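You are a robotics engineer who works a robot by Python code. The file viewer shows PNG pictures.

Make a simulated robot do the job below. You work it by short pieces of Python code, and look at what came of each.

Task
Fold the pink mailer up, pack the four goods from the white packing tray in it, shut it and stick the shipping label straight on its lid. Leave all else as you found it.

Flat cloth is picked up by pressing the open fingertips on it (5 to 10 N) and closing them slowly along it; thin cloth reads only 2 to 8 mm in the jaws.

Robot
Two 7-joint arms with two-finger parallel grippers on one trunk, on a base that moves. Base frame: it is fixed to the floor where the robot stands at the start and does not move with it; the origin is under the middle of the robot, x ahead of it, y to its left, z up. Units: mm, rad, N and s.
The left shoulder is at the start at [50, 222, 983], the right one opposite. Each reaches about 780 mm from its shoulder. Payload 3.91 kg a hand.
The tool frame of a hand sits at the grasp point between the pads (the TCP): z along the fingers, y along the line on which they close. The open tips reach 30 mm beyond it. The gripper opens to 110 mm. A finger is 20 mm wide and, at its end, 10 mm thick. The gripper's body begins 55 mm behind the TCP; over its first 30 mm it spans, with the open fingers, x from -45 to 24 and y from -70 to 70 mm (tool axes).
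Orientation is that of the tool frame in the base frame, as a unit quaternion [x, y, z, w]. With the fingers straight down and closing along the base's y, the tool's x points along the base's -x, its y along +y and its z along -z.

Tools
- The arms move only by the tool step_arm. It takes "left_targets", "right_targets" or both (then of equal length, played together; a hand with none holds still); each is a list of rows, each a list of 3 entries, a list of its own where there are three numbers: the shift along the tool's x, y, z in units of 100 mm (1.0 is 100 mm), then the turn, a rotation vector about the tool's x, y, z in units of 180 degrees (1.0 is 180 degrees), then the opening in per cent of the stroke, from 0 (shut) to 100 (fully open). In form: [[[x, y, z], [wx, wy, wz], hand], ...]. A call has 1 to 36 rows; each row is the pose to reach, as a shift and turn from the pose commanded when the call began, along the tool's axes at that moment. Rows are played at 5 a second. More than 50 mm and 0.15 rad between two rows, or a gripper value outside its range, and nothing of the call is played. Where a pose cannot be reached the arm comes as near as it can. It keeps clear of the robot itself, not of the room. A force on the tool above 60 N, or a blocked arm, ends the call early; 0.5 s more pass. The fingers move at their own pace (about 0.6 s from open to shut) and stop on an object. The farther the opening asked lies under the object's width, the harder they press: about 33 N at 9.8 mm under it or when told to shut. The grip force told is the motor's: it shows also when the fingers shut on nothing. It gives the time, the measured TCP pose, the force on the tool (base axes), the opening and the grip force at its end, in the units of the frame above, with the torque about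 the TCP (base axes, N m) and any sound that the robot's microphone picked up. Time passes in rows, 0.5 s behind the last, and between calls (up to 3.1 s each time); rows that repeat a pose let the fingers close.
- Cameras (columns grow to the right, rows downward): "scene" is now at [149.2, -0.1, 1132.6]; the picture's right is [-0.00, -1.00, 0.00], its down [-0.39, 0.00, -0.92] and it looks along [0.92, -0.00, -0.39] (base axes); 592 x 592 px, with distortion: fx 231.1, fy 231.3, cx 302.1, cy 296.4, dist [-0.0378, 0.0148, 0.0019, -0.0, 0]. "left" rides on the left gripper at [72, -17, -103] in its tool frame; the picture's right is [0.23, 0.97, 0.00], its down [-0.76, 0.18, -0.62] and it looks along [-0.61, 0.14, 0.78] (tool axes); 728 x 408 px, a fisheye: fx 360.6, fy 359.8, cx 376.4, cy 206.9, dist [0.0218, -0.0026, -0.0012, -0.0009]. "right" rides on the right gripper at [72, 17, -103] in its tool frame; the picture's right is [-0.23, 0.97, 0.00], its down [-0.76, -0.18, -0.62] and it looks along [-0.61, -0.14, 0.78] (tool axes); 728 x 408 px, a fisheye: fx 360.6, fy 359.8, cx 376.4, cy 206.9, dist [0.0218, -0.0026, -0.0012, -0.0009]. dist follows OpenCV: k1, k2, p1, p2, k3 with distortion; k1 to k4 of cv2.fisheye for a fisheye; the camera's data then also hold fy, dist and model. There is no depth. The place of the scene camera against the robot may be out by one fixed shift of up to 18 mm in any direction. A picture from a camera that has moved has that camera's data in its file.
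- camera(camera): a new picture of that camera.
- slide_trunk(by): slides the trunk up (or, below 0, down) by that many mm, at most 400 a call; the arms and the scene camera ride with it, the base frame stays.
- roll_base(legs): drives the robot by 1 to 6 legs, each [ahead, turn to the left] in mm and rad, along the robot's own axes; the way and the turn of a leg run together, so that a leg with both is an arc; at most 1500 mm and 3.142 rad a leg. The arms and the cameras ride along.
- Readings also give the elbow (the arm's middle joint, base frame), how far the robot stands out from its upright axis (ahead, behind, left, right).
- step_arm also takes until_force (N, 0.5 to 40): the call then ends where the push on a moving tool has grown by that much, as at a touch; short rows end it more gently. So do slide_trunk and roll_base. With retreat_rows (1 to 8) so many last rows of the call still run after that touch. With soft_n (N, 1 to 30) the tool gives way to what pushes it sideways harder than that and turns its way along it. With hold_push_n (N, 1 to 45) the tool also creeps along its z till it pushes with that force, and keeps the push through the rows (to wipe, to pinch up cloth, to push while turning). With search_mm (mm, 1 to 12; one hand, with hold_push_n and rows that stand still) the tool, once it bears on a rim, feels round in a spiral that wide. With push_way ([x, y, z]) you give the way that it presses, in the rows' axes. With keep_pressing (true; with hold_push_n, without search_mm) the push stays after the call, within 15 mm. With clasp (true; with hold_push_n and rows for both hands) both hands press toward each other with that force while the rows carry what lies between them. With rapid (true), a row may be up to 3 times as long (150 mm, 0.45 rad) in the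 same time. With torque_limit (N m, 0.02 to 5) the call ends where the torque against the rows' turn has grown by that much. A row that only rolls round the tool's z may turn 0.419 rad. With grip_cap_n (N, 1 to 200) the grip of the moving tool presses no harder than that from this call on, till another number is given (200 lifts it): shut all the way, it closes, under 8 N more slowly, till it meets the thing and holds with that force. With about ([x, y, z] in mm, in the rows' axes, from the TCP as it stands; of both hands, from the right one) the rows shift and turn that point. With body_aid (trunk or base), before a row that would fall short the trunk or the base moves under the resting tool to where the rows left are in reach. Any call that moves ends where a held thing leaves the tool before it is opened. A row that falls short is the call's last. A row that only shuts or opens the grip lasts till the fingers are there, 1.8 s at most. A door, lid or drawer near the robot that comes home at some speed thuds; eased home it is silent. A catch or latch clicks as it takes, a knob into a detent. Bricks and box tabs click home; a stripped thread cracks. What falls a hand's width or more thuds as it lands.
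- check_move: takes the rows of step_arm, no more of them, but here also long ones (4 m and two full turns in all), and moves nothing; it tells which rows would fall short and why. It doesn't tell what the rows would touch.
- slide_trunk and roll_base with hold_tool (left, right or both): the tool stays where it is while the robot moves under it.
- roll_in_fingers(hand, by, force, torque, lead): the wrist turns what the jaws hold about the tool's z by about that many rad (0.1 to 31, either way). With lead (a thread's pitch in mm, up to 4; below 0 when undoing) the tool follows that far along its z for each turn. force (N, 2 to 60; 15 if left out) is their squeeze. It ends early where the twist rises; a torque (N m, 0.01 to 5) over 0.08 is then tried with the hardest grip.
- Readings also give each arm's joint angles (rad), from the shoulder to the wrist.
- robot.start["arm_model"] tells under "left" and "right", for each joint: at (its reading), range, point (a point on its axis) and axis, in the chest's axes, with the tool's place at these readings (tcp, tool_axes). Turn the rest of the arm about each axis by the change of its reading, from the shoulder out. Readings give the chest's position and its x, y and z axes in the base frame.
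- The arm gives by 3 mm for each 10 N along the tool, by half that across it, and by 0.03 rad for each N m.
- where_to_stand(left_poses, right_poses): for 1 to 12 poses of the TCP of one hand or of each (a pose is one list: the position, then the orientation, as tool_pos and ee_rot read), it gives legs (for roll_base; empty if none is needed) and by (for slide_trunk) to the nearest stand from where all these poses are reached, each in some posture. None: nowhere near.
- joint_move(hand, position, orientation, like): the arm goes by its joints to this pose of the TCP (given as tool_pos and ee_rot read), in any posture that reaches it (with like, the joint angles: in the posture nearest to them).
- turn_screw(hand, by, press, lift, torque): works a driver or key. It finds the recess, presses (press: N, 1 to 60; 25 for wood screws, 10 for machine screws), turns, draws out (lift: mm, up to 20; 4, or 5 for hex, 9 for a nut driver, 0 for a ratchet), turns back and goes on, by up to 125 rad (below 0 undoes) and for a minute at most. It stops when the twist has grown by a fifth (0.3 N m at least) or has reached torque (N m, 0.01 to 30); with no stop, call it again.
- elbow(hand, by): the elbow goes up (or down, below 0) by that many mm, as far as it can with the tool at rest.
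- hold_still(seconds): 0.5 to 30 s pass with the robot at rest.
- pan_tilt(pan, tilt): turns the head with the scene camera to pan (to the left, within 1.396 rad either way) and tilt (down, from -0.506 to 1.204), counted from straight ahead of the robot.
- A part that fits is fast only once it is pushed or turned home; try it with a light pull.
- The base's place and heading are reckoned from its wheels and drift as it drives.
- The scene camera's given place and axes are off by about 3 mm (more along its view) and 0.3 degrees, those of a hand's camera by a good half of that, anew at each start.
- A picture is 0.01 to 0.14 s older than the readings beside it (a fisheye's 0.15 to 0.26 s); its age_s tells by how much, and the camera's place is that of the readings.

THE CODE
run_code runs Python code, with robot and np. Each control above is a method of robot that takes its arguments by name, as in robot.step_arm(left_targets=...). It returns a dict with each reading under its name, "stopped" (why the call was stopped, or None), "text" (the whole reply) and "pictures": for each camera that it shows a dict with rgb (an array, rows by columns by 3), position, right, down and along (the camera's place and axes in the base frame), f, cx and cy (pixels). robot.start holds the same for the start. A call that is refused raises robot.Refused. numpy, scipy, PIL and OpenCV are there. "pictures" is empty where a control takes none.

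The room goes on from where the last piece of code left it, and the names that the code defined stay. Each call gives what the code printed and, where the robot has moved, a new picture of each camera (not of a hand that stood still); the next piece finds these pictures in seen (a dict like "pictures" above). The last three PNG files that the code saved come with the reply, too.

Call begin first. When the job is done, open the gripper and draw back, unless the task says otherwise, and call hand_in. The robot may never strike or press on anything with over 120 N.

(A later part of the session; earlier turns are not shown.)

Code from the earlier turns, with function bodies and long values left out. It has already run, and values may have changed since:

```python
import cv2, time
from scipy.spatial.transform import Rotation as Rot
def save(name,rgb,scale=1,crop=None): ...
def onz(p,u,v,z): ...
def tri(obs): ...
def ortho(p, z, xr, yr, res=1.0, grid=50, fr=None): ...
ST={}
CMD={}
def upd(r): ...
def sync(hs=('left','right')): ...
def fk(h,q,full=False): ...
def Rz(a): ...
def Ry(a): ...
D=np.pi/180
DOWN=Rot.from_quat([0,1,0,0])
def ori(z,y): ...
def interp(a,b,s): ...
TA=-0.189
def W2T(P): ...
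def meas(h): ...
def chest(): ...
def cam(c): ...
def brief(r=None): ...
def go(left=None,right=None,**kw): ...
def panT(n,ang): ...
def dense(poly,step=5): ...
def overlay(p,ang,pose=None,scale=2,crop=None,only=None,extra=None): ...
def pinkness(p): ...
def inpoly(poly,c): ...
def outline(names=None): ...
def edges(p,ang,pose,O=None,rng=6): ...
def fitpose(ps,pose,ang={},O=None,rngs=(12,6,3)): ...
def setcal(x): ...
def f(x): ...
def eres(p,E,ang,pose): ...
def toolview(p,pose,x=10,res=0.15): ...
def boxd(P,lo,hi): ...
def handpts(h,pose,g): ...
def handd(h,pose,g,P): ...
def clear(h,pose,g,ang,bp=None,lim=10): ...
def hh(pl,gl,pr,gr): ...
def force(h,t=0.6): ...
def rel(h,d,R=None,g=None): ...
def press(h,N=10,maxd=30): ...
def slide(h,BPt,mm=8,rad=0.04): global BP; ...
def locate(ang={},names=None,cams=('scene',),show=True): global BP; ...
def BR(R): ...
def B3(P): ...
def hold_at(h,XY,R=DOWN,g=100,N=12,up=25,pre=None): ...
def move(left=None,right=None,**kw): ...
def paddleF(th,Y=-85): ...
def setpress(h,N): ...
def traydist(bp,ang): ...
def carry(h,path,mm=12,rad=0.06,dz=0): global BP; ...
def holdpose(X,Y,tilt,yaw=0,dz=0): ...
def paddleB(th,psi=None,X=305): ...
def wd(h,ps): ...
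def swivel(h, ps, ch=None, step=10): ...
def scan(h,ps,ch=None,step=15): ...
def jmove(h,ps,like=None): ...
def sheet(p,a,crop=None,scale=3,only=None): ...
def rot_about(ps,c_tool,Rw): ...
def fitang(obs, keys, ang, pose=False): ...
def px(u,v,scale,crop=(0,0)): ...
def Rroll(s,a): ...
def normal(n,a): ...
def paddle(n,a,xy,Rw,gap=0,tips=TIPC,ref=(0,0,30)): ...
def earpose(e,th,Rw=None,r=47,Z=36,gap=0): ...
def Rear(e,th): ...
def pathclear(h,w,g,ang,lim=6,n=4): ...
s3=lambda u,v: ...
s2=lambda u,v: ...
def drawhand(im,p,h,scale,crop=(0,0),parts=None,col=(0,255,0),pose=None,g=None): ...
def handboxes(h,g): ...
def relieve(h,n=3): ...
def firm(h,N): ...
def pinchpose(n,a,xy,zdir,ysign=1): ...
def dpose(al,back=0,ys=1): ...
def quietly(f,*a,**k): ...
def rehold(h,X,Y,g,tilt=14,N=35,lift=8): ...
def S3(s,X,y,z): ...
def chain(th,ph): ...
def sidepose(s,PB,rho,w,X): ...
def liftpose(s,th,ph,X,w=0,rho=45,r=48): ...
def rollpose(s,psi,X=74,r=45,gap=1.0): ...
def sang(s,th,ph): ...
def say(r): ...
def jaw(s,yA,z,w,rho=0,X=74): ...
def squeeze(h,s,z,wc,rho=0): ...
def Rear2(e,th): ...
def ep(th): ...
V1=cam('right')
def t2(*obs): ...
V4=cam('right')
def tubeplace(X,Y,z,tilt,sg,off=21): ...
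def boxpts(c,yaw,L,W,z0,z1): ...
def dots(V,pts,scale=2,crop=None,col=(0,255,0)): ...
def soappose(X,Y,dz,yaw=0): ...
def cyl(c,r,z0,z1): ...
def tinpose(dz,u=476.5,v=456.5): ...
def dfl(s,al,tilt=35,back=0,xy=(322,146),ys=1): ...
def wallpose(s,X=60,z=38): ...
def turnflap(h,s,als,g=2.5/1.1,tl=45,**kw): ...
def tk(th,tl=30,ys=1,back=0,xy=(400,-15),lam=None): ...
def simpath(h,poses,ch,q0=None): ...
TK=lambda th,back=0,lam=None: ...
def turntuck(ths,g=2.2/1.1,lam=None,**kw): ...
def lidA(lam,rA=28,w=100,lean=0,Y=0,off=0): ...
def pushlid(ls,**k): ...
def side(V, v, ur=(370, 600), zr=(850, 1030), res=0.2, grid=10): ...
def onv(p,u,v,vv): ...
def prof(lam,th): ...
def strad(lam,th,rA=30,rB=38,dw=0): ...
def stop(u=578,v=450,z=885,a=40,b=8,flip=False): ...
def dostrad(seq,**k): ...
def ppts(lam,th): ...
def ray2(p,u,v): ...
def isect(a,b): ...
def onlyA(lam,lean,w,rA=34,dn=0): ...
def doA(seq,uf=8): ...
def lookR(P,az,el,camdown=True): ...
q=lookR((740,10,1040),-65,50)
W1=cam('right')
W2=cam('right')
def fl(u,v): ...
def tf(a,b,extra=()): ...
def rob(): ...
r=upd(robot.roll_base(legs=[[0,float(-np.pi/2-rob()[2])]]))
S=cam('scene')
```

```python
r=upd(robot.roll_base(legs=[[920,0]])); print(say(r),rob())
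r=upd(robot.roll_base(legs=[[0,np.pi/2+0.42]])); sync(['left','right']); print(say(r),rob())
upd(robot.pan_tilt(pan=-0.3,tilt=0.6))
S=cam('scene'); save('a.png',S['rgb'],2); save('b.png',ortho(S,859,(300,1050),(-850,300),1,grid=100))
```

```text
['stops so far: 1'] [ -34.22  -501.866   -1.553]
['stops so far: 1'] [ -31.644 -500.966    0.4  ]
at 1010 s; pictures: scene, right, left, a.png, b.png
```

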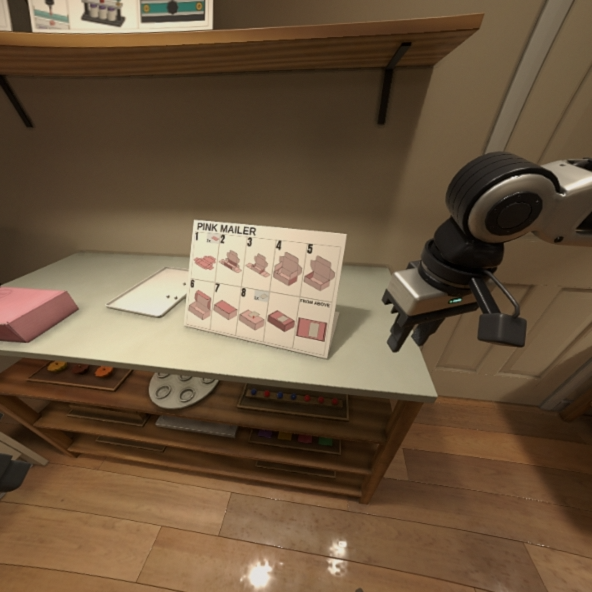

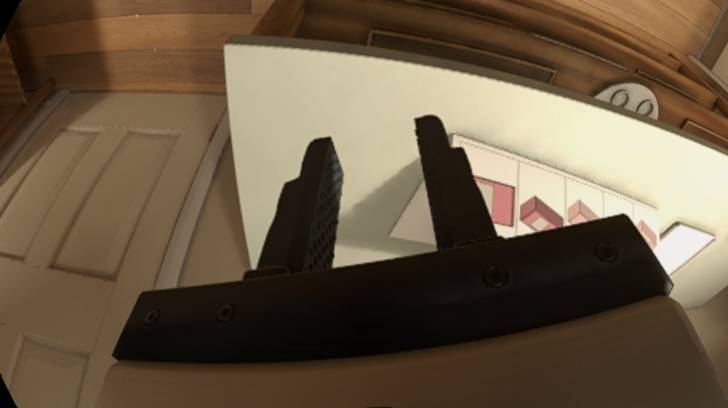

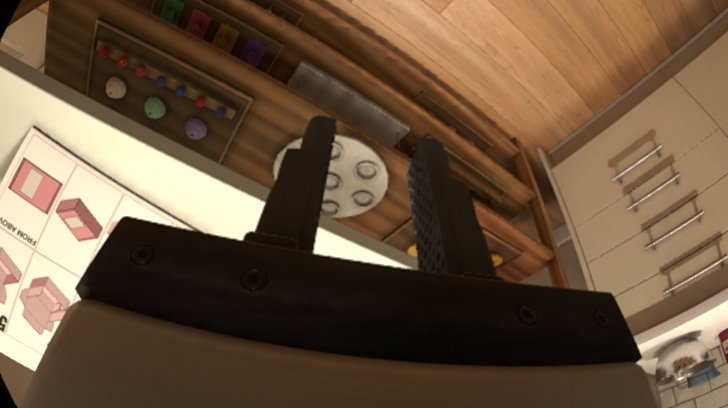

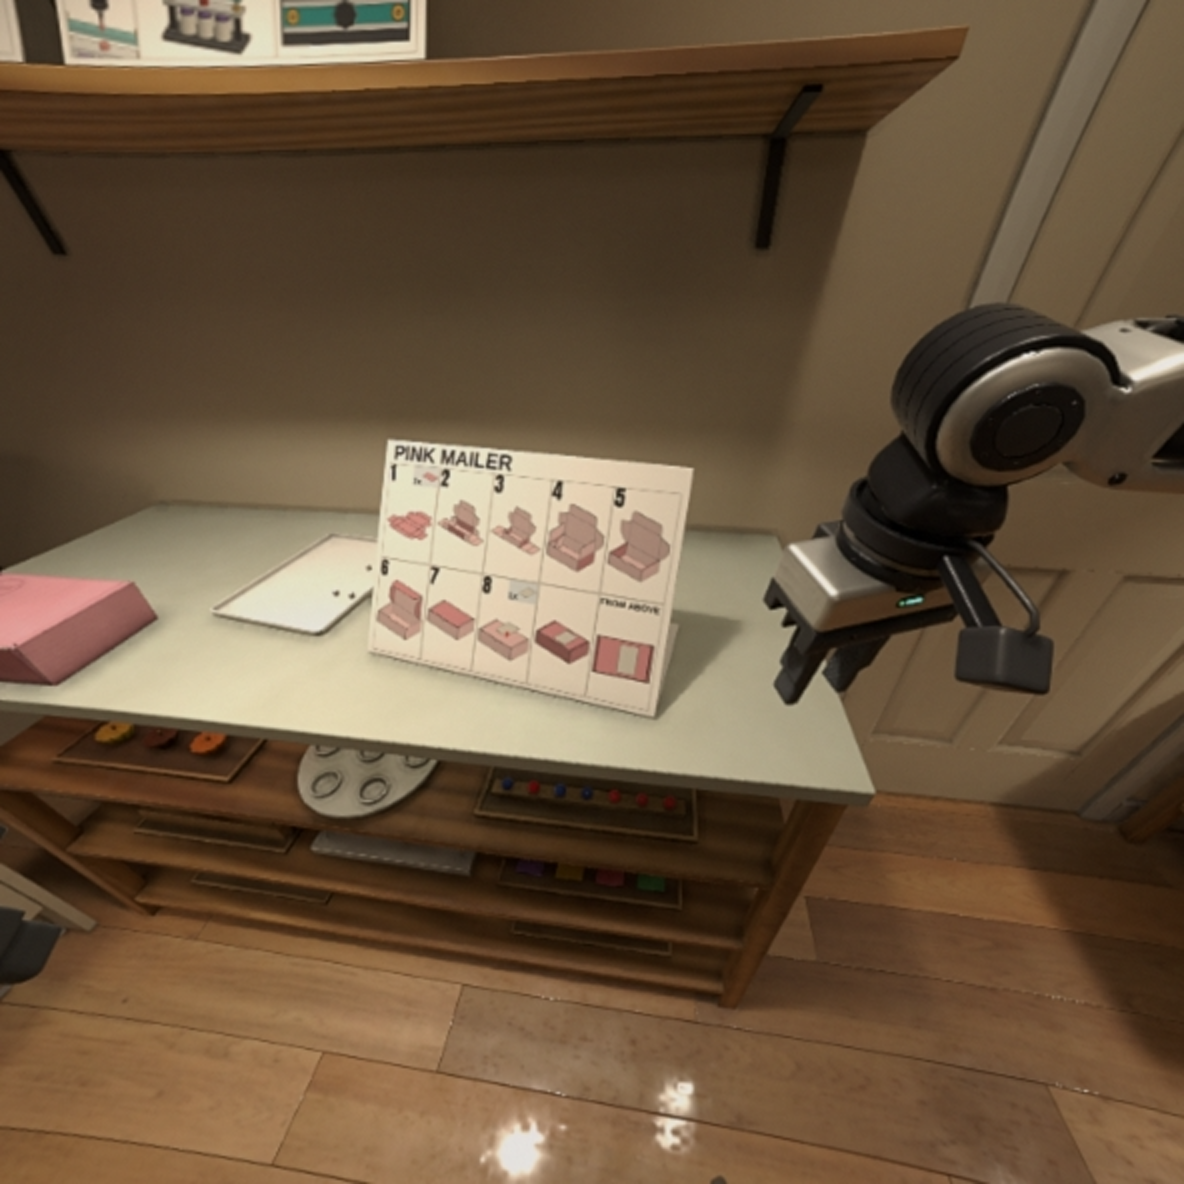

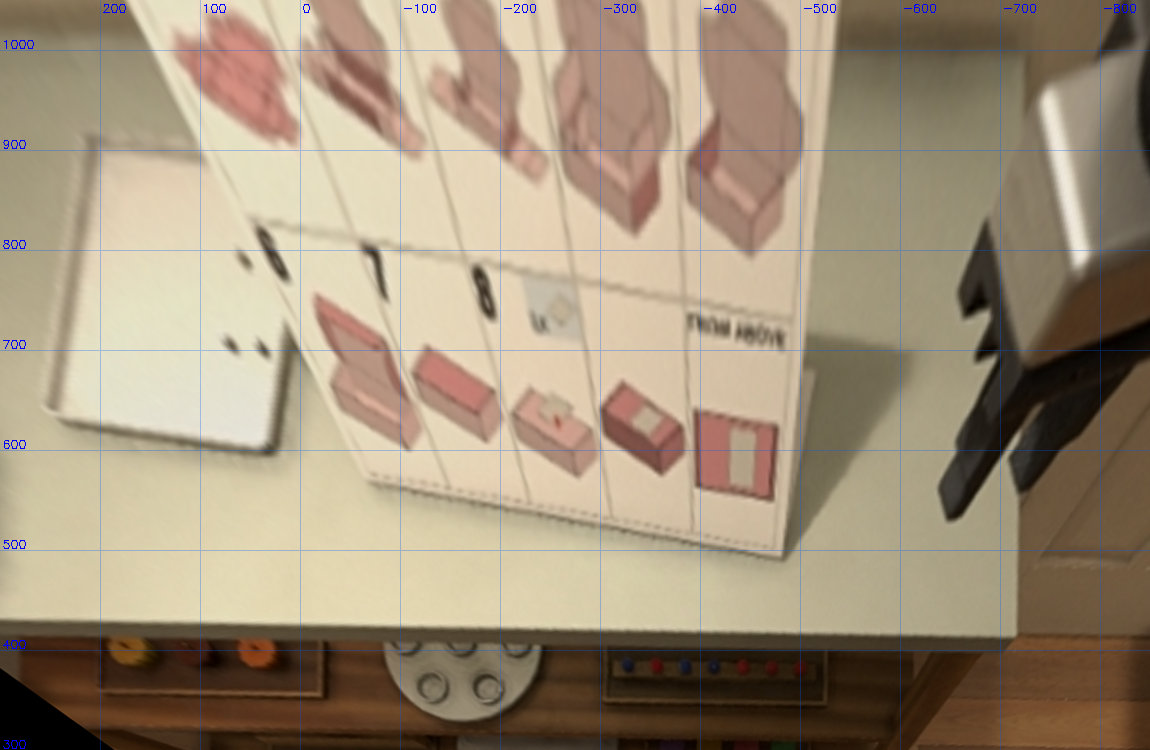

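```python
S0=S
r=upd(robot.roll_base(legs=[[140,0]])); sync(['left','right']); print(say(r),rob()); brief(r)
upd(robot.pan_tilt(pan=-0.3,tilt=0.75))
S=cam('scene'); save('a.png',S['rgb'],2)
save('b.png',S['rgb'],7,crop=(200,250,370,360))
```

```text
['stops so far: 1'] [  94.505 -449.346    0.411]
t=1011.3 stopped=None
  l p=[281.5, -100.1, 1059.4] F=[0.2, -1.0, -0.1] T=[-0.0, 0.01, 0.0] w=32.8 gf=0.0 q=[2.02, 1.28, -1.79, 2.46, 1.66, -1.54, 1.15]
  r p=[495.6, -539.6, 1080.3] F=[-0.2, -1.1, 0.1] T=[-0.01, -0.02, 0.02] w=33.1 gf=0.1 q=[2.17, 1.2, -1.9, 2.35, 1.73, -1.52, 1.14]
  >>stops so far: 1
at 1012 s; pictures: scene, right, left, a.png, b.png
```

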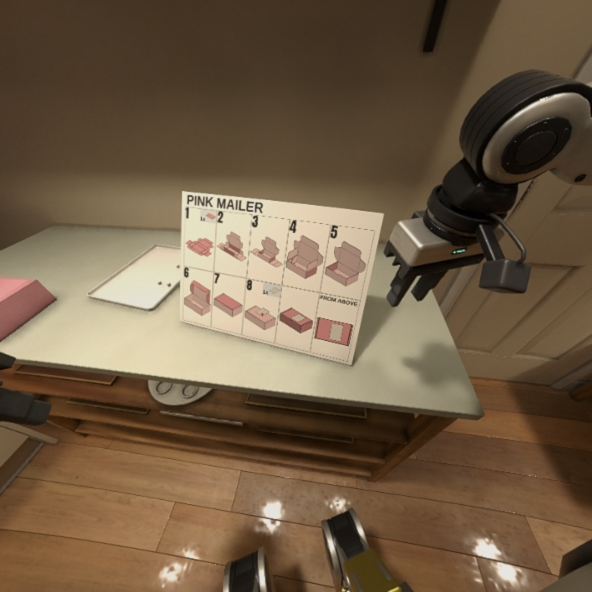

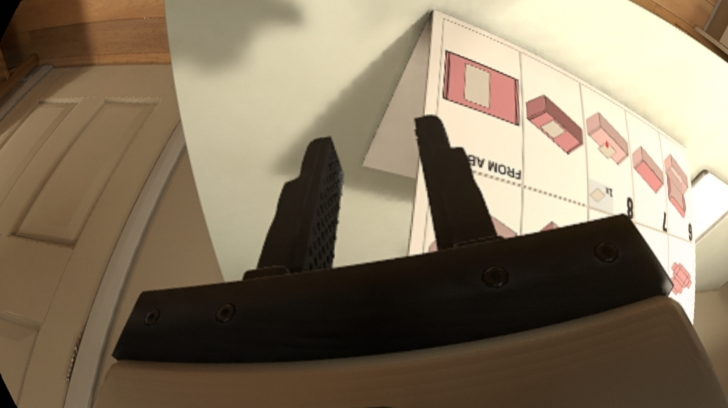

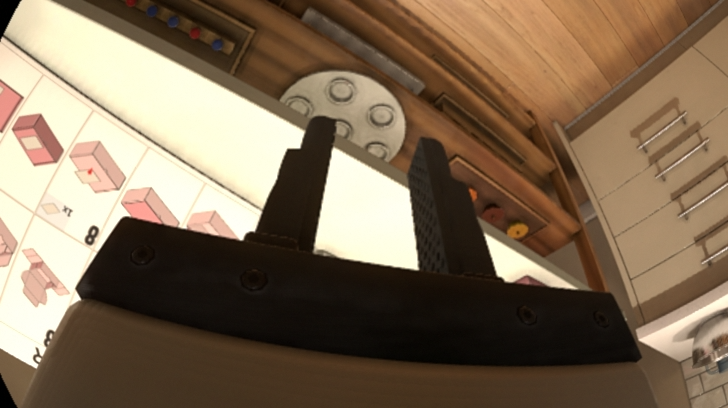

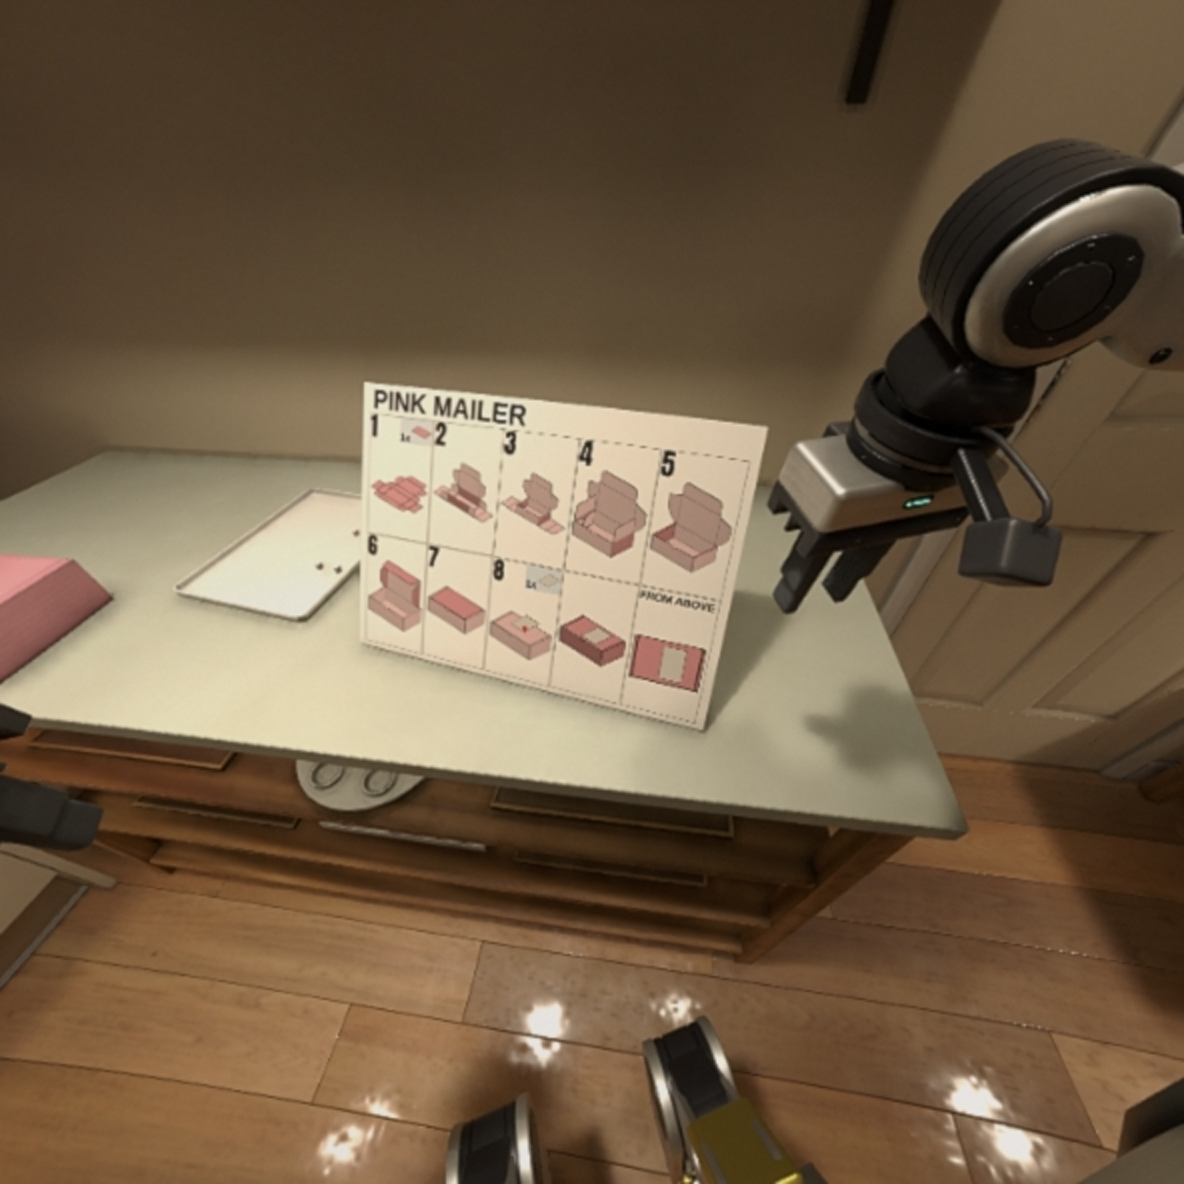

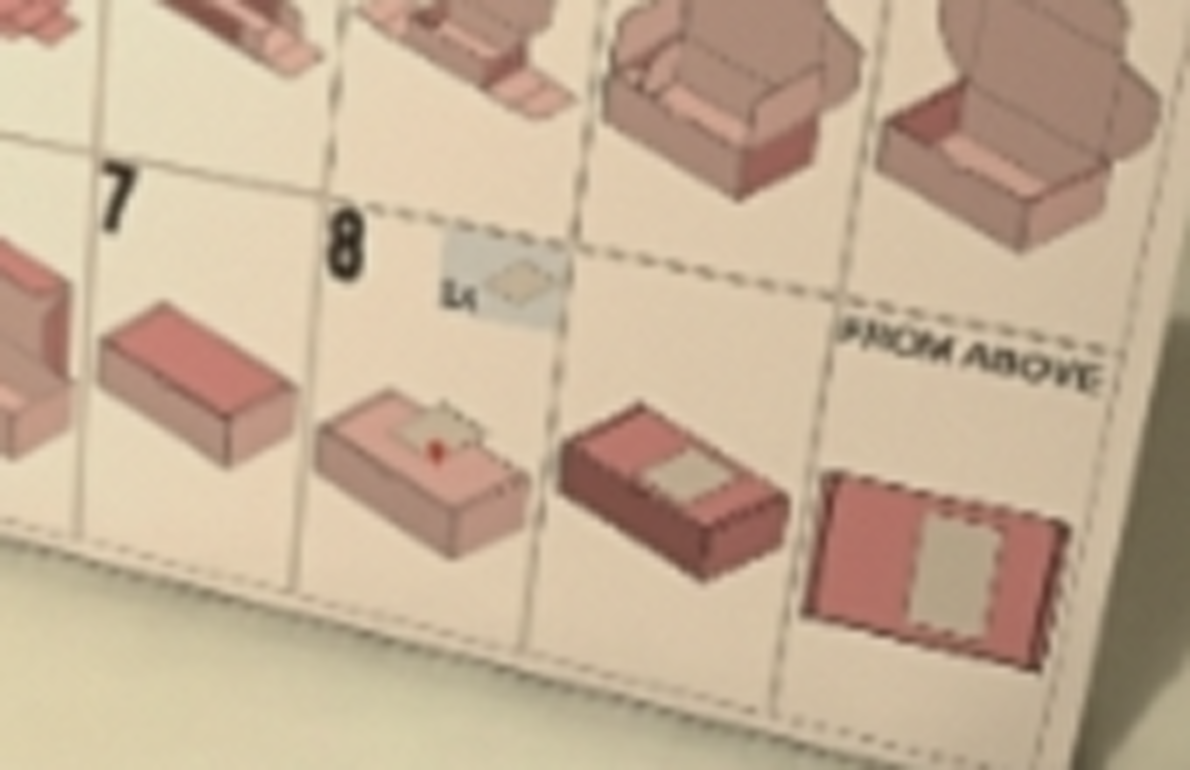

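```python
VR=cam('right')
h2=lambda u,v:((u-0.5)/2,(v-0.5)/2)
TRc,e=tri([(S0,)+h2(693,468),(S,)+h2(767,427)]); print('TR',TRc.round(),e)
TLc,e=tri([(S0,)+h2(388,440),(S,)+h2(365,382)]); print('TL',TLc.round(),e)
print('BR',onz(S,*h2(704,728),861).round(),onz(VR,433,11,861).round(),'foot',onz(VR,363,166,859).round(),'BL',onz(S,*h2(360,643),861).round())
print('table corner',onz(S,*h2(966,824),859).round(),'chest',chest()[0],wd('right',meas('right')))
q=lookR((770,-575,1020),65,48); print(q[1].as_matrix().round(2),wd('right',q))
for qq in (q,(q[0],q[1]*Rz(np.pi))):
    sw=[o for o in swivel('right',qq,step=10) if o[0][5]<0]; sw.sort(key=lambda o:-o[1]); print([(o[0].round(2),round(o[1],2),o[2].round()) for o in sw[:2]])
def grip(tip,yaw,camside,pitch=0,roll=0,back=0):
    z=np.array([np.sin(yaw*D)*np.cos(pitch*D),np.cos(yaw*D)*np.cos(pitch*D),-np.sin(pitch*D)]); R=ori(z,[0,0,1])
    if R.apply([1,0,0])[0]*camside<0: R=ori(z,[0,0,-1])
    R=R*Rz(roll*D)
    return np.array(tip,float)-R.apply([0,0,30+back]),R
for yaw in (10,25):
  for cs in (1,-1):
    qq=grip((798,-360,933.5),yaw,cs); sw=[o for o in swivel('right',qq,step=10) if o[0][5]<0]; sw.sort(key=lambda o:-o[1]); print(yaw,cs,wd('right',qq),'cam',(qq[0]+qq[1].apply([72,17,-103])).round(),[(o[0].round(2),round(o[1],2),o[2].round()) for o in sw[:1]])
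```

```text
TR [ 637. -509. 1121.] [0.1, 0.2]
TL [ 724.  -90. 1119.] [0.1, 0.1]
BR [ 493. -483.  861.] [ 496. -482.  861.] foot [ 685. -516.  859.] BL [566. -68. 861.]
table corner [ 420. -715.  859.] chest [  93.993 -447.204 1190.1  ] (array([ 464., -551., 1267.]), 262)
[[-0.31 -0.91  0.28]
 [-0.67  0.42  0.61]
 [-0.67  0.   -0.74]] (array([ 716., -690., 1161.]), 493)
[(array([ 1.14,  1.11, -1.02,  1.28,  1.8 , -1.08, -0.71]), np.float64(0.93), array([ 457., -815., 1137.])), (array([ 1.36,  1.15, -1.36,  1.28,  1.96, -0.98, -0.75]), np.float64(0.91), array([ 458., -819., 1165.]))]
[(array([ 1.61,  1.15, -1.73,  1.28,  2.13, -0.89,  2.33]), np.float64(0.67), array([ 460., -819., 1193.])), (array([ 1.36,  1.15, -1.36,  1.28,  1.96, -0.98,  2.39]), np.float64(0.61), array([ 458., -819., 1165.]))]
10 1 (array([ 760., -577.,  934.]), 593) cam [ 846. -503.  916.] []
10 -1 (array([ 760., -577.,  934.]), 593) cam [ 704. -478.  950.] []
25 1 (array([ 705., -559.,  934.]), 547) cam [ 807. -511.  916.] [(array([ 1.2 ,  0.64, -1.88,  0.88, -2.21, -0.74,  2.16]), np.float64(0.65), array([ 504., -690., 1094.]))]
25 -1 (array([ 705., -559.,  934.]), 547) cam [ 677. -450.  950.] [(array([ 0.64,  0.38, -0.29,  0.88,  2.15, -0.76, -0.14]), np.float64(0.71), array([ 437., -656.,  979.]))]
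at 1012 s; pictures: none, as the robot has not moved
```

```python
def boardpts():
    BL=np.array([566,-68,861.]); BRr=np.array([495,-482,861.]); TL=np.array([710,-93,1121.]); TR=np.array([637,-509,1121.]); FR=np.array([685,-516,861.]); FL=BL+FR-BRr
    P=[]
    for a in np.linspace(0,1,43):
        for b in np.linspace(0,1,31):
            P.append((BL*(1-a)+BRr*a)*(1-b)+(TL*(1-a)+TR*a)*b); P.append((BL*(1-a)+BRr*a)*(1-b)+(FL*(1-a)+FR*a)*b)
    for a in (0.2,0.8):
        A=BL*(1-a)+BRr*a; B=A+((FL*(1-a)+FR*a)-A)*0.95; Cc=A+((TL*(1-a)+TR*a)-A)*0.9
        for s in np.linspace(0,1,25):
            for t in np.linspace(0,1,25):
                if s+t<=1: P.append(A+(B-A)*s+(Cc-A)*t)
    return np.array(P)
BOARD=boardpts()
def bclear(h,ps,g=100):
    d=handd(h,ps,g,BOARD); k=min(d,key=d.get); return k,round(d[k])
q=lookR((790,-580,1010),72,48)
path=[(np.array([520,-660,1080.]),Rz(0.6)*Ry(-20*D)*DOWN,100),(np.array([700,-660,1050.]),q[1],100),q+(100,)]
cur=CMD['right']
for p_ in path:
    print([bclear('right',interp(cur,p_[:2],s)) for s in (0.25,0.5,0.75,1)]); cur=p_[:2]
go(right=path,mm=22,quiet=True); force('right',0.6); W3=cam('right'); brief(ST)
save('a.png',W3['rgb'][::-1,::-1],2)
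```

```text
[('tip+', 95), ('tip+', 101), ('tip+', 114), ('tip+', 132)]
[('tip+', 113), ('tip+', 103), ('tip+', 106), ('tip+', 122)]
[('tip+', 117), ('body', 116), ('body', 112), ('body', 115)]
t=1017.6 stopped=None
  l p=[281.9, -99.8, 1059.5] F=[-0.4, 0.0, 0.4] T=[-0.02, -0.01, 0.01] w=32.8 gf=0.1 q=[2.02, 1.28, -1.79, 2.46, 1.65, -1.54, 1.15]
  r p=[789.9, -579.6, 1008.5] F=[0.6, 0.4, -0.3] T=[-0.03, -0.01, 0.0] w=109.8 gf=0.1 q=[1.71, 1.02, -1.98, 1.03, 2.46, -0.96, -1.16]
  >>stops so far: 1
at 1018 s; pictures: scene, right, a.png
```

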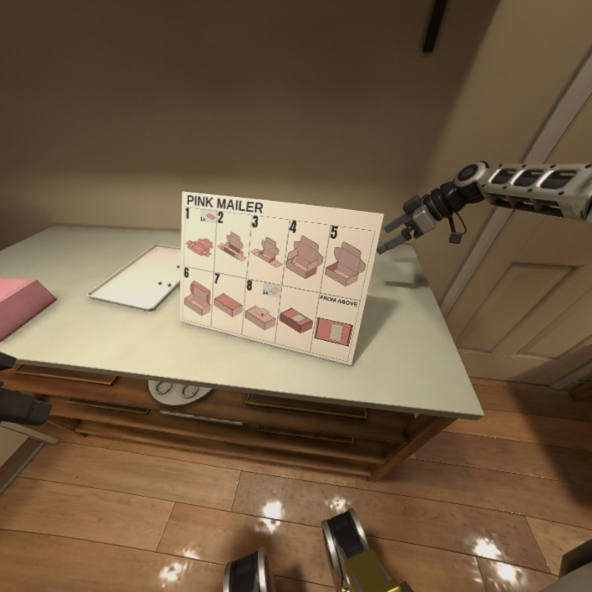

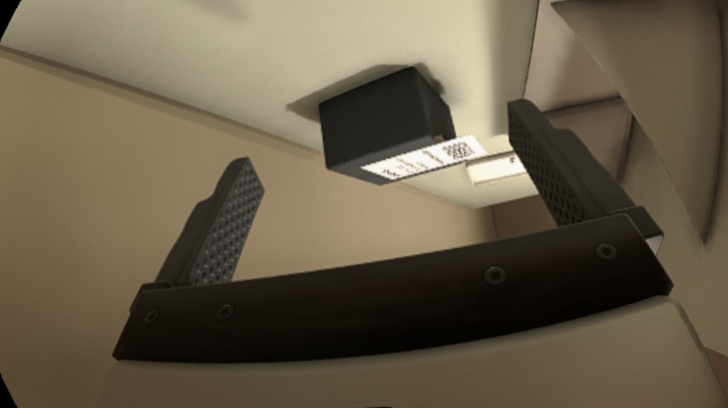

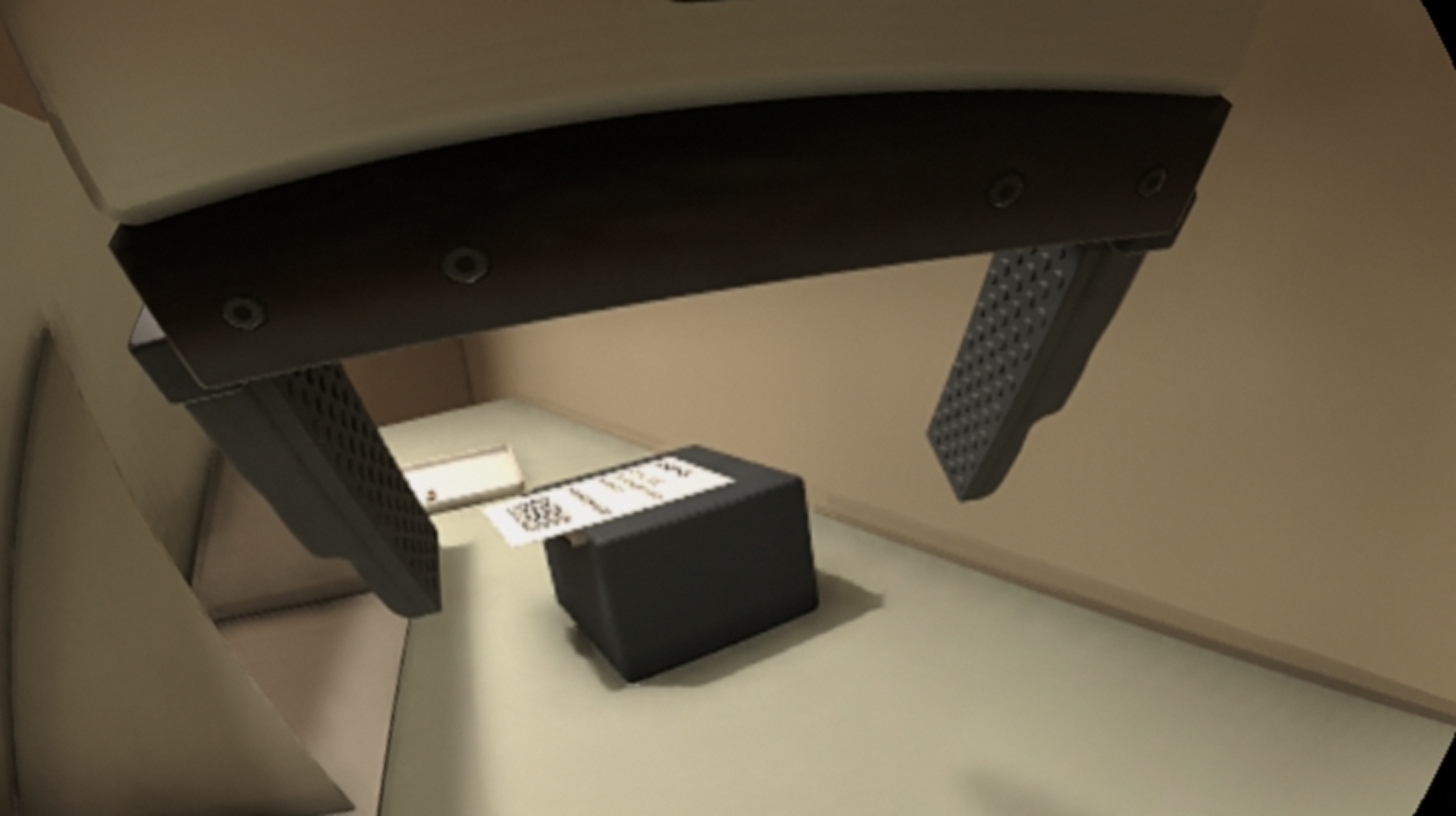

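```python
q2=lookR((805,-450,1005),68,62); print(wd('right',q2),bclear('right',q2),[bclear('right',interp(CMD['right'],q2,s)) for s in (0.3,0.6)])
sw=[o for o in swivel('right',q2,step=10) if o[0][5]<0]; print([o[2].round() for o in sw][::4])
go(right=[q2+(100,)],mm=15,quiet=True); force('right',0.6); W4=cam('right'); W4v=W4
W4={}  # cache name used by swivel
save('a.png',W4v['rgb'][::-1,::-1],2); print(W4v['position'],W2T(ST['right_elbow']))
save('b.png',np.hstack([ortho(W3,933.5,(750,950),(-430,-250),0.25,grid=10),ortho(W4v,933.5,(750,950),(-430,-250),0.25,grid=10)]))
```

```text
(array([ 772., -533., 1173.]), 553) ('f+', 76) [('body', 92), ('body', 82)]
[array([ 504., -596., 1084.]), array([ 493., -532., 1097.]), array([ 487., -490., 1150.]), array([ 489., -491., 1217.]), array([ 518., -644., 1255.]), array([ 522., -676., 1196.]), array([ 518., -664., 1130.]), array([ 507., -613., 1088.])]
[ 749.551 -544.128 1060.9  ] [ 521.32  -669.783 1222.7  ]
at 1020 s; pictures: scene, right, a.png, b.png
```

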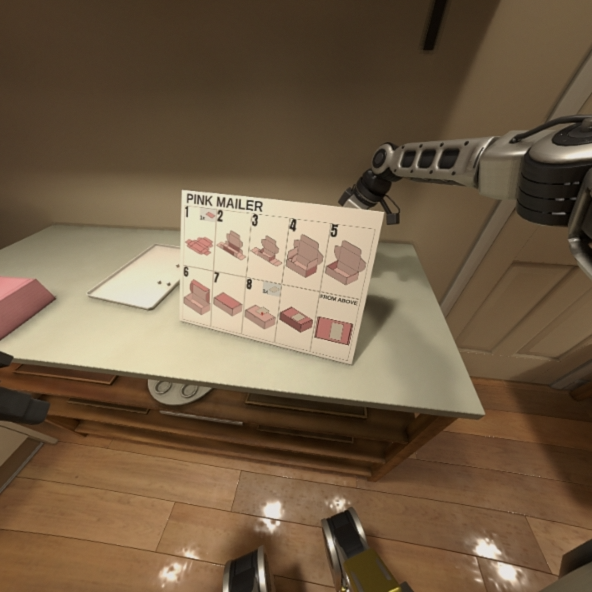

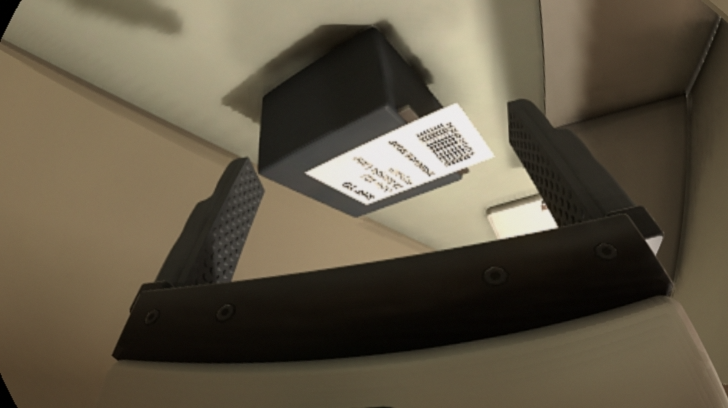

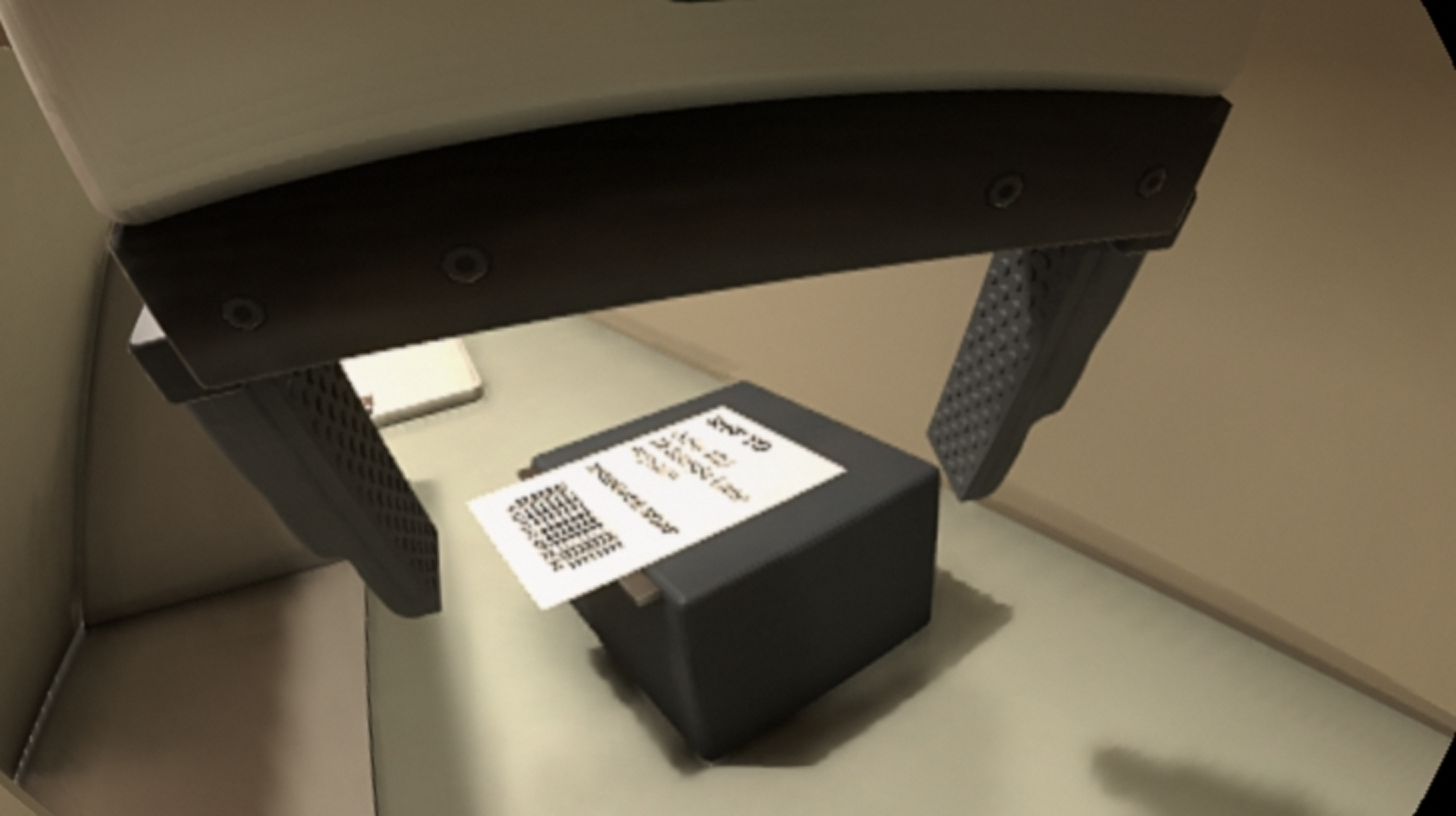

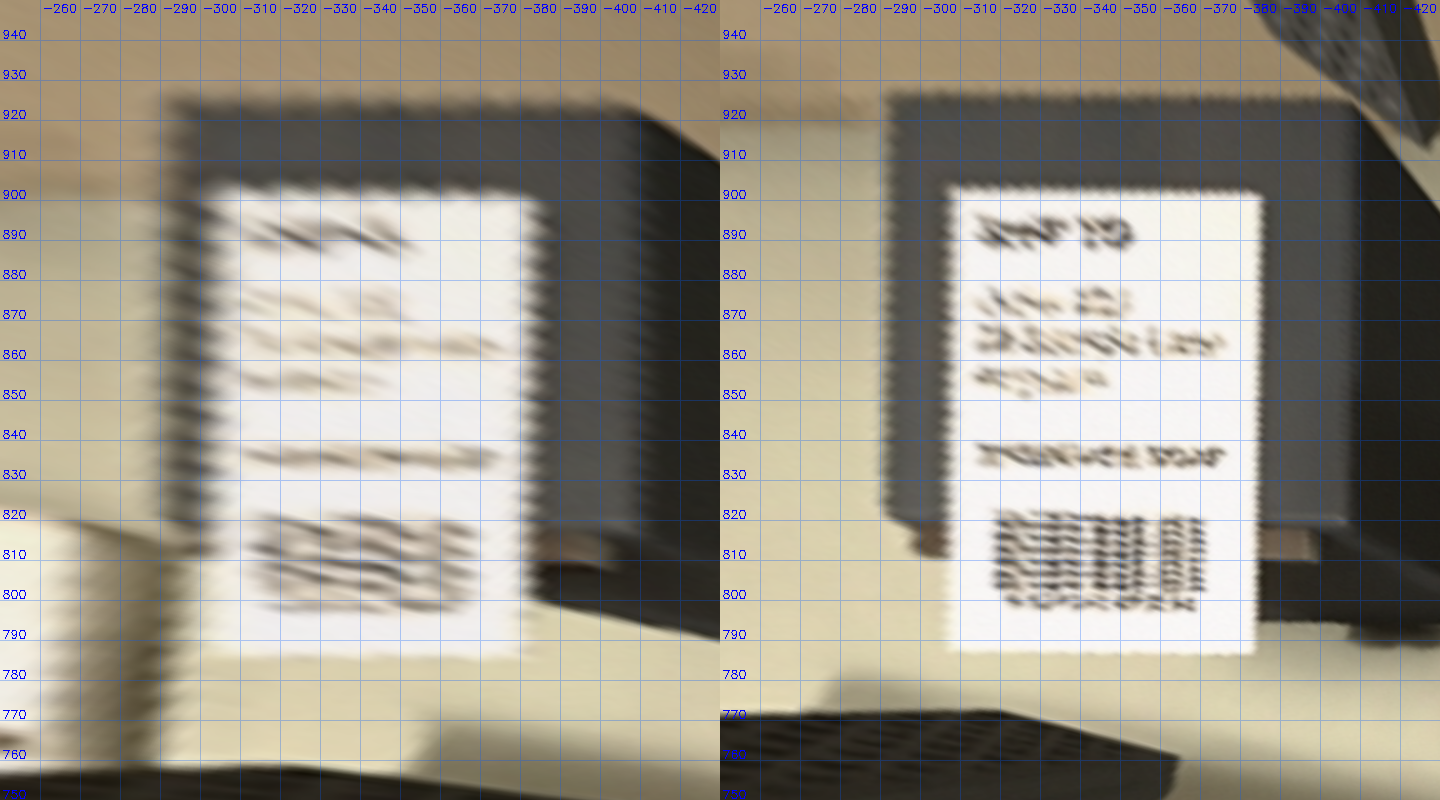

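```python
print(tri([(W3,)+fl(514,546),(W4v,)+fl(543,609)]),tri([(W3,)+fl(735,480),(W4v,)+fl(846,470)]),tri([(W3,)+fl(483,510),(W4v,)+fl(466,501)]))
print('brace rear',onz(W3,*fl(353,807),862).round(),'far brace',onz(W3,*fl(370,592),862).round())
DISP=np.array([[u,v,z] for u in np.linspace(819,927,19) for v in np.linspace(-408,-290,20) for z in np.linspace(859,932,13)]+[[810,v,z] for v in np.linspace(-400,-298,30) for z in (926,932)])
def dclear(ps,g):
    d=handd('right',ps,g,DISP); k=min(d,key=d.get); return k,round(d[k],1)
c,C=chest()
for dz in (0,-90):
  for yaw in (8,15,22):
    for cs in (-1,1):
        qq=grip((796,-370,934.5),yaw,cs); sw=swivel('right',qq,(c+[0,0,dz],C),10); sw=[o for o in sw if o[2][2]>960 and o[2][1]<-600 and (o[0][5]<0)==(cs<0)]; sw.sort(key=lambda o:-o[1])
        print(dz,yaw,cs,bclear('right',qq,15),dclear(qq,15),[(o[0].round(2),round(o[1],2),o[2].round()) for o in sw[:1]])
print('placement')
for ru,rv,hd in ((0,330,0),(60,330,0),(0,430,0),(-30,250,0)):
    ch=(np.array([ru,rv,1100.]),Rz(hd).as_matrix())
    for cs in (-1,1):
        qq=grip((445,405,955),15,cs); sw=swivel('right',qq,ch,10); sw=[o for o in sw if o[2][2]>940 and (o[0][5]<0)==(cs<0)]; sw.sort(key=lambda o:-o[1])
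        print(ru,rv,cs,[(o[0].round(2),round(o[1],2),o[2].round()) for o in sw[:1]])
```

```text
(array([ 786.29 , -385.539,  935.339]), [0.3, 0.5]) (array([ 898.328, -387.879,  935.543]), [0.3, 0.5]) (array([ 787.534, -305.256,  932.902]), [0.4, 0.6])
brace rear [ 685. -429.  862.] far brace [ 708. -180.  862.]
0 8 -1 ('cam', 49) ('tip-', np.float64(4.1)) []
0 8 1 ('wrist', 59) ('tip+', np.float64(4.1)) []
0 15 -1 ('cam', 34) ('tip-', np.float64(4.4)) [(array([ 0.8 ,  0.3 , -0.03,  0.59,  1.88, -1.14, -0.18]), np.float64(0.55), array([ 462., -626., 1001.]))]
0 15 1 ('wrist', 45) ('tip+', np.float64(4.4)) [(array([ 0.8 ,  0.3 , -0.03,  0.59, -1.26,  1.14, -0.18]), np.float64(0.55), array([ 462., -626., 1001.]))]
0 22 -1 ('cam', 19) ('tip-', np.float64(5.0)) [(array([ 0.65,  0.34, -0.14,  0.85,  1.98, -0.91, -0.09]), np.float64(0.74), array([ 437., -646.,  974.]))]
0 22 1 ('body', 33) ('tip+', np.float64(5.0)) [(array([ 1.12,  0.67, -1.68,  0.85,  0.63,  0.76, -0.81]), np.float64(0.81), array([ 497., -700., 1078.]))]
-90 8 -1 ('cam', 49) ('tip-', np.float64(4.1)) [(array([ 1.47,  0.61, -2.16,  0.71, -2.39, -1.09, -0.54]), np.float64(0.4), array([ 520., -676., 1059.]))]
-90 8 1 ('wrist', 59) ('tip+', np.float64(4.1)) [(array([ 1.33,  0.65, -1.76,  0.71,  0.36,  1.02, -0.43]), np.float64(0.67), array([ 513., -688., 1034.]))]
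-90 15 -1 ('cam', 34) ('tip-', np.float64(4.4)) [(array([ 1.43,  0.74, -1.96,  0.95, -2.47, -0.82, -0.64]), np.float64(0.39), array([ 512., -712., 1056.]))]
-90 15 1 ('wrist', 45) ('tip+', np.float64(4.4)) [(array([ 1.22,  0.76, -1.5 ,  0.95,  0.22,  0.75, -0.43]), np.float64(0.92), array([ 501., -722., 1019.]))]
-90 22 -1 ('cam', 19) ('tip-', np.float64(5.0)) [(array([ 1.44,  0.8 , -1.95,  1.13, -2.28, -0.64, -0.84]), np.float64(0.58), array([ 507., -730., 1061.]))]
-90 22 1 ('body', 33) ('tip+', np.float64(5.0)) [(array([ 1.18,  0.83, -1.46,  1.13,  0.33,  0.54, -0.56]), np.float64(1.1), array([ 493., -741., 1016.]))]
placement
0 330 -1 [(array([ 1.32,  0.68, -1.76,  1.88, -2.07, -0.27, -1.38]), np.float64(0.63), array([ 284.,  -65., 1035.]))]
0 330 1 [(array([ 1.32,  0.68, -1.76,  1.88,  1.07,  0.27, -1.38]), np.float64(0.63), array([ 284.,  -65., 1035.]))]
60 330 -1 [(array([ 1.47,  0.7 , -2.01,  2.11, -1.45, -0.42, -1.99]), np.float64(0.41), array([ 347.,  -70., 1068.]))]
60 330 1 [(array([ 1.47,  0.7 , -2.01,  2.11,  1.69,  0.42, -1.99]), np.float64(0.41), array([ 347.,  -70., 1068.]))]
0 430 -1 [(array([ 1.63,  0.9 , -2.16,  1.92, -2.21, -0.57, -1.16]), np.float64(0.41), array([ 249.,  -14., 1101.]))]
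0 430 1 [(array([ 1.42,  0.96, -1.89,  1.92,  0.65,  0.47, -0.96]), np.float64(0.59), array([ 233.,  -25., 1066.]))]
-30 250 -1 [(array([ 1.27,  0.41, -1.67,  1.64, -2.04, -0.19, -1.4 ]), np.float64(0.81), array([ 288.,  -72., 1015.]))]
-30 250 1 [(array([ 1.13,  0.41, -1.49,  1.64,  0.31,  0.1 , -0.72]), np.float64(0.81), array([275., -72., 982.]))]
at 1020 s; pictures: none, as the robot has not moved
```

```python
path=[q+(30,),(np.array([700,-690,1070.]),q[1]),(np.array([560,-790,1180.]),Rz(0.6)*Ry(-50*D)*DOWN)]
print([wd('right',p_[:2]) for p_ in path])
go(right=path,mm=22,quiet=True); brief(ST)
r=upd(robot.slide_trunk(by=-80)); sync(['left','right']); brief(r)
P1=grip((680,-740,1080),45,1); sw=[o for o in swivel('right',P1,None,10) if o[0][5]>0 and o[2][2]>960]; sw.sort(key=lambda o:-o[1]); print([(o[0].round(2),round(o[1],2),o[2].round()) for o in sw[:4]])
```

```text
[(array([ 751., -701., 1151.]), 529), (array([ 661., -811., 1211.]), 470), (array([ 440., -872., 1302.]), 342)]
t=1025.6 stopped=None
  l p=[281.9, -99.8, 1059.5] F=[-0.1, 0.1, 0.2] T=[-0.01, 0.01, 0.03] w=32.8 gf=0.0 q=[2.03, 1.28, -1.79, 2.46, 1.66, -1.54, 1.15]
  r p=[559.2, -790.0, 1179.4] F=[0.1, 0.5, 0.4] T=[-0.03, 0.0, -0.01] w=33.2 gf=0.1 q=[2.08, 2.12, -1.39, 2.05, 1.83, -1.39, -0.22]
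  >>stops so far: 1
t=1027.1 stopped=None
  l p=[280.8, -98.8, 978.8] F=[-0.1, -0.4, 0.3] T=[-0.01, 0.02, 0.02] w=32.8 gf=0.0 q=[2.02, 1.28, -1.8, 2.46, 1.65, -1.54, 1.15]
  r p=[559.5, -789.3, 1101.3] F=[0.1, 0.0, 0.0] T=[0.02, -0.02, 0.0] w=33.2 gf=0.0 q=[2.11, 2.12, -1.41, 2.05, 1.82, -1.4, -0.22]
  >>stops so far: 1
[(array([ 1.42,  2.  , -1.59,  1.78,  0.26,  0.62, -0.28]), np.float64(0.57), array([ 241., -928., 1126.])), (array([ 1.1 ,  2.01, -1.41,  1.78,  0.54,  0.67, -0.49]), np.float64(0.56), array([ 249., -924., 1162.])), (array([ 1.74,  2.01, -1.76,  1.78, -0.04,  0.6 , -0.04]), np.float64(0.55), array([ 238., -928., 1089.])), (array([ 0.81,  2.04, -1.26,  1.78,  0.77,  0.76, -0.66]), np.float64(0.53), array([ 261., -914., 1197.]))]
at 1027 s; pictures: scene, right, left
```

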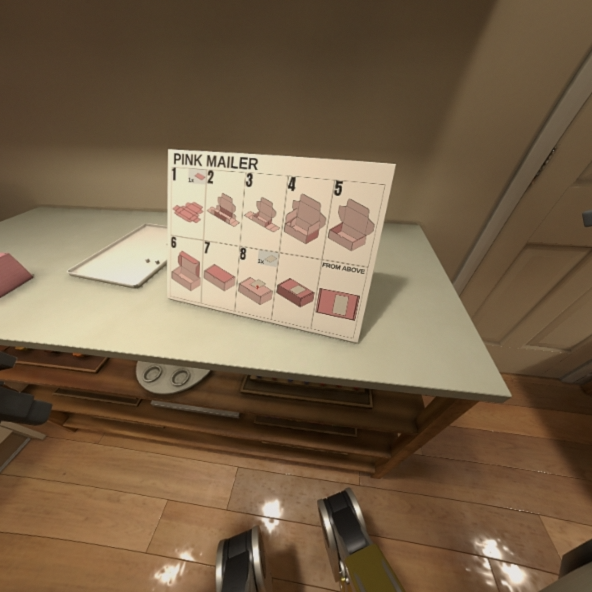

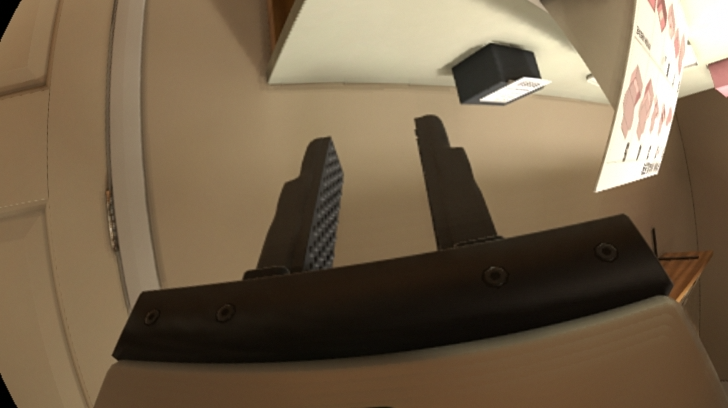

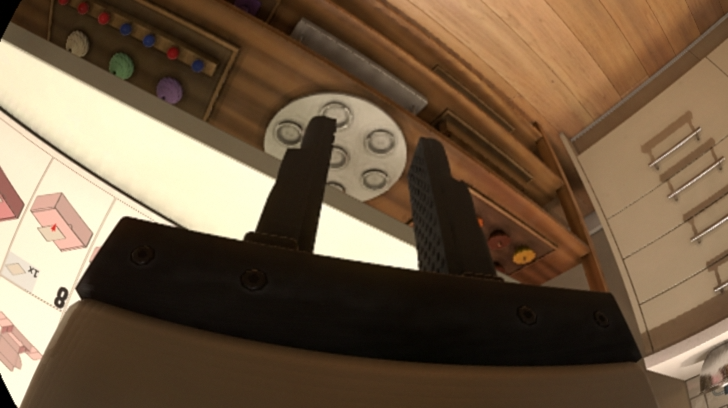

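```python
P1=grip((680,-780,1080),48,1); sw=[o for o in swivel('right',P1,None,10) if o[0][5]>0 and o[2][2]>1000]; sw.sort(key=lambda o:-o[1]); qt=sw[0][0]; print(qt.round(2))
qc_=np.array(ST['right_joint angles']); c,C=chest(); ok=True
for s in np.linspace(0,1,9):
    pp,RR=fk('right',qc_+(qt-qc_)*s)[:2]; ps=(c+C@pp,Rot.from_matrix(C@RR)); b=bclear('right',ps,30); print(ps[0].round(),b); ok&=b[1]>120 and ps[0][0]<850
if ok: jmove('right',P1,qt)
```

```text
[ 1.34  2.03 -1.56  1.71  0.34  0.69 -0.33]
[ 559. -789. 1101.] ('tip+', 250)
[ 607. -822. 1108.] ('tip+', 279)
[ 643. -854. 1118.] ('body', 292)
[ 669. -877. 1132.] ('body', 306)
[ 686. -886. 1144.] ('body', 316)
[ 694. -879. 1149.] ('body', 320)
[ 694. -857. 1142.] ('bump', 314)
[ 682. -829. 1119.] ('tip+', 301)
[ 658. -800. 1080.] ('tip-', 267)
t=1030.3 stopped=None
  l p=[280.7, -98.9, 978.3] F=[-0.1, 0.1, 0.2] T=[-0.0, 0.02, 0.03] w=32.8 gf=0.1 q=[2.04, 1.28, -1.78, 2.45, 1.67, -1.55, 1.15]
  r p=[658.4, -799.3, 1079.5] F=[-0.0, -0.4, 0.2] T=[-0.01, -0.0, 0.0] w=33.2 gf=0.0 q=[1.29, 2.04, -1.51, 1.72, 0.37, 0.68, -0.34]
  >>stops so far: 1
at 1030 s; pictures: scene, right
```

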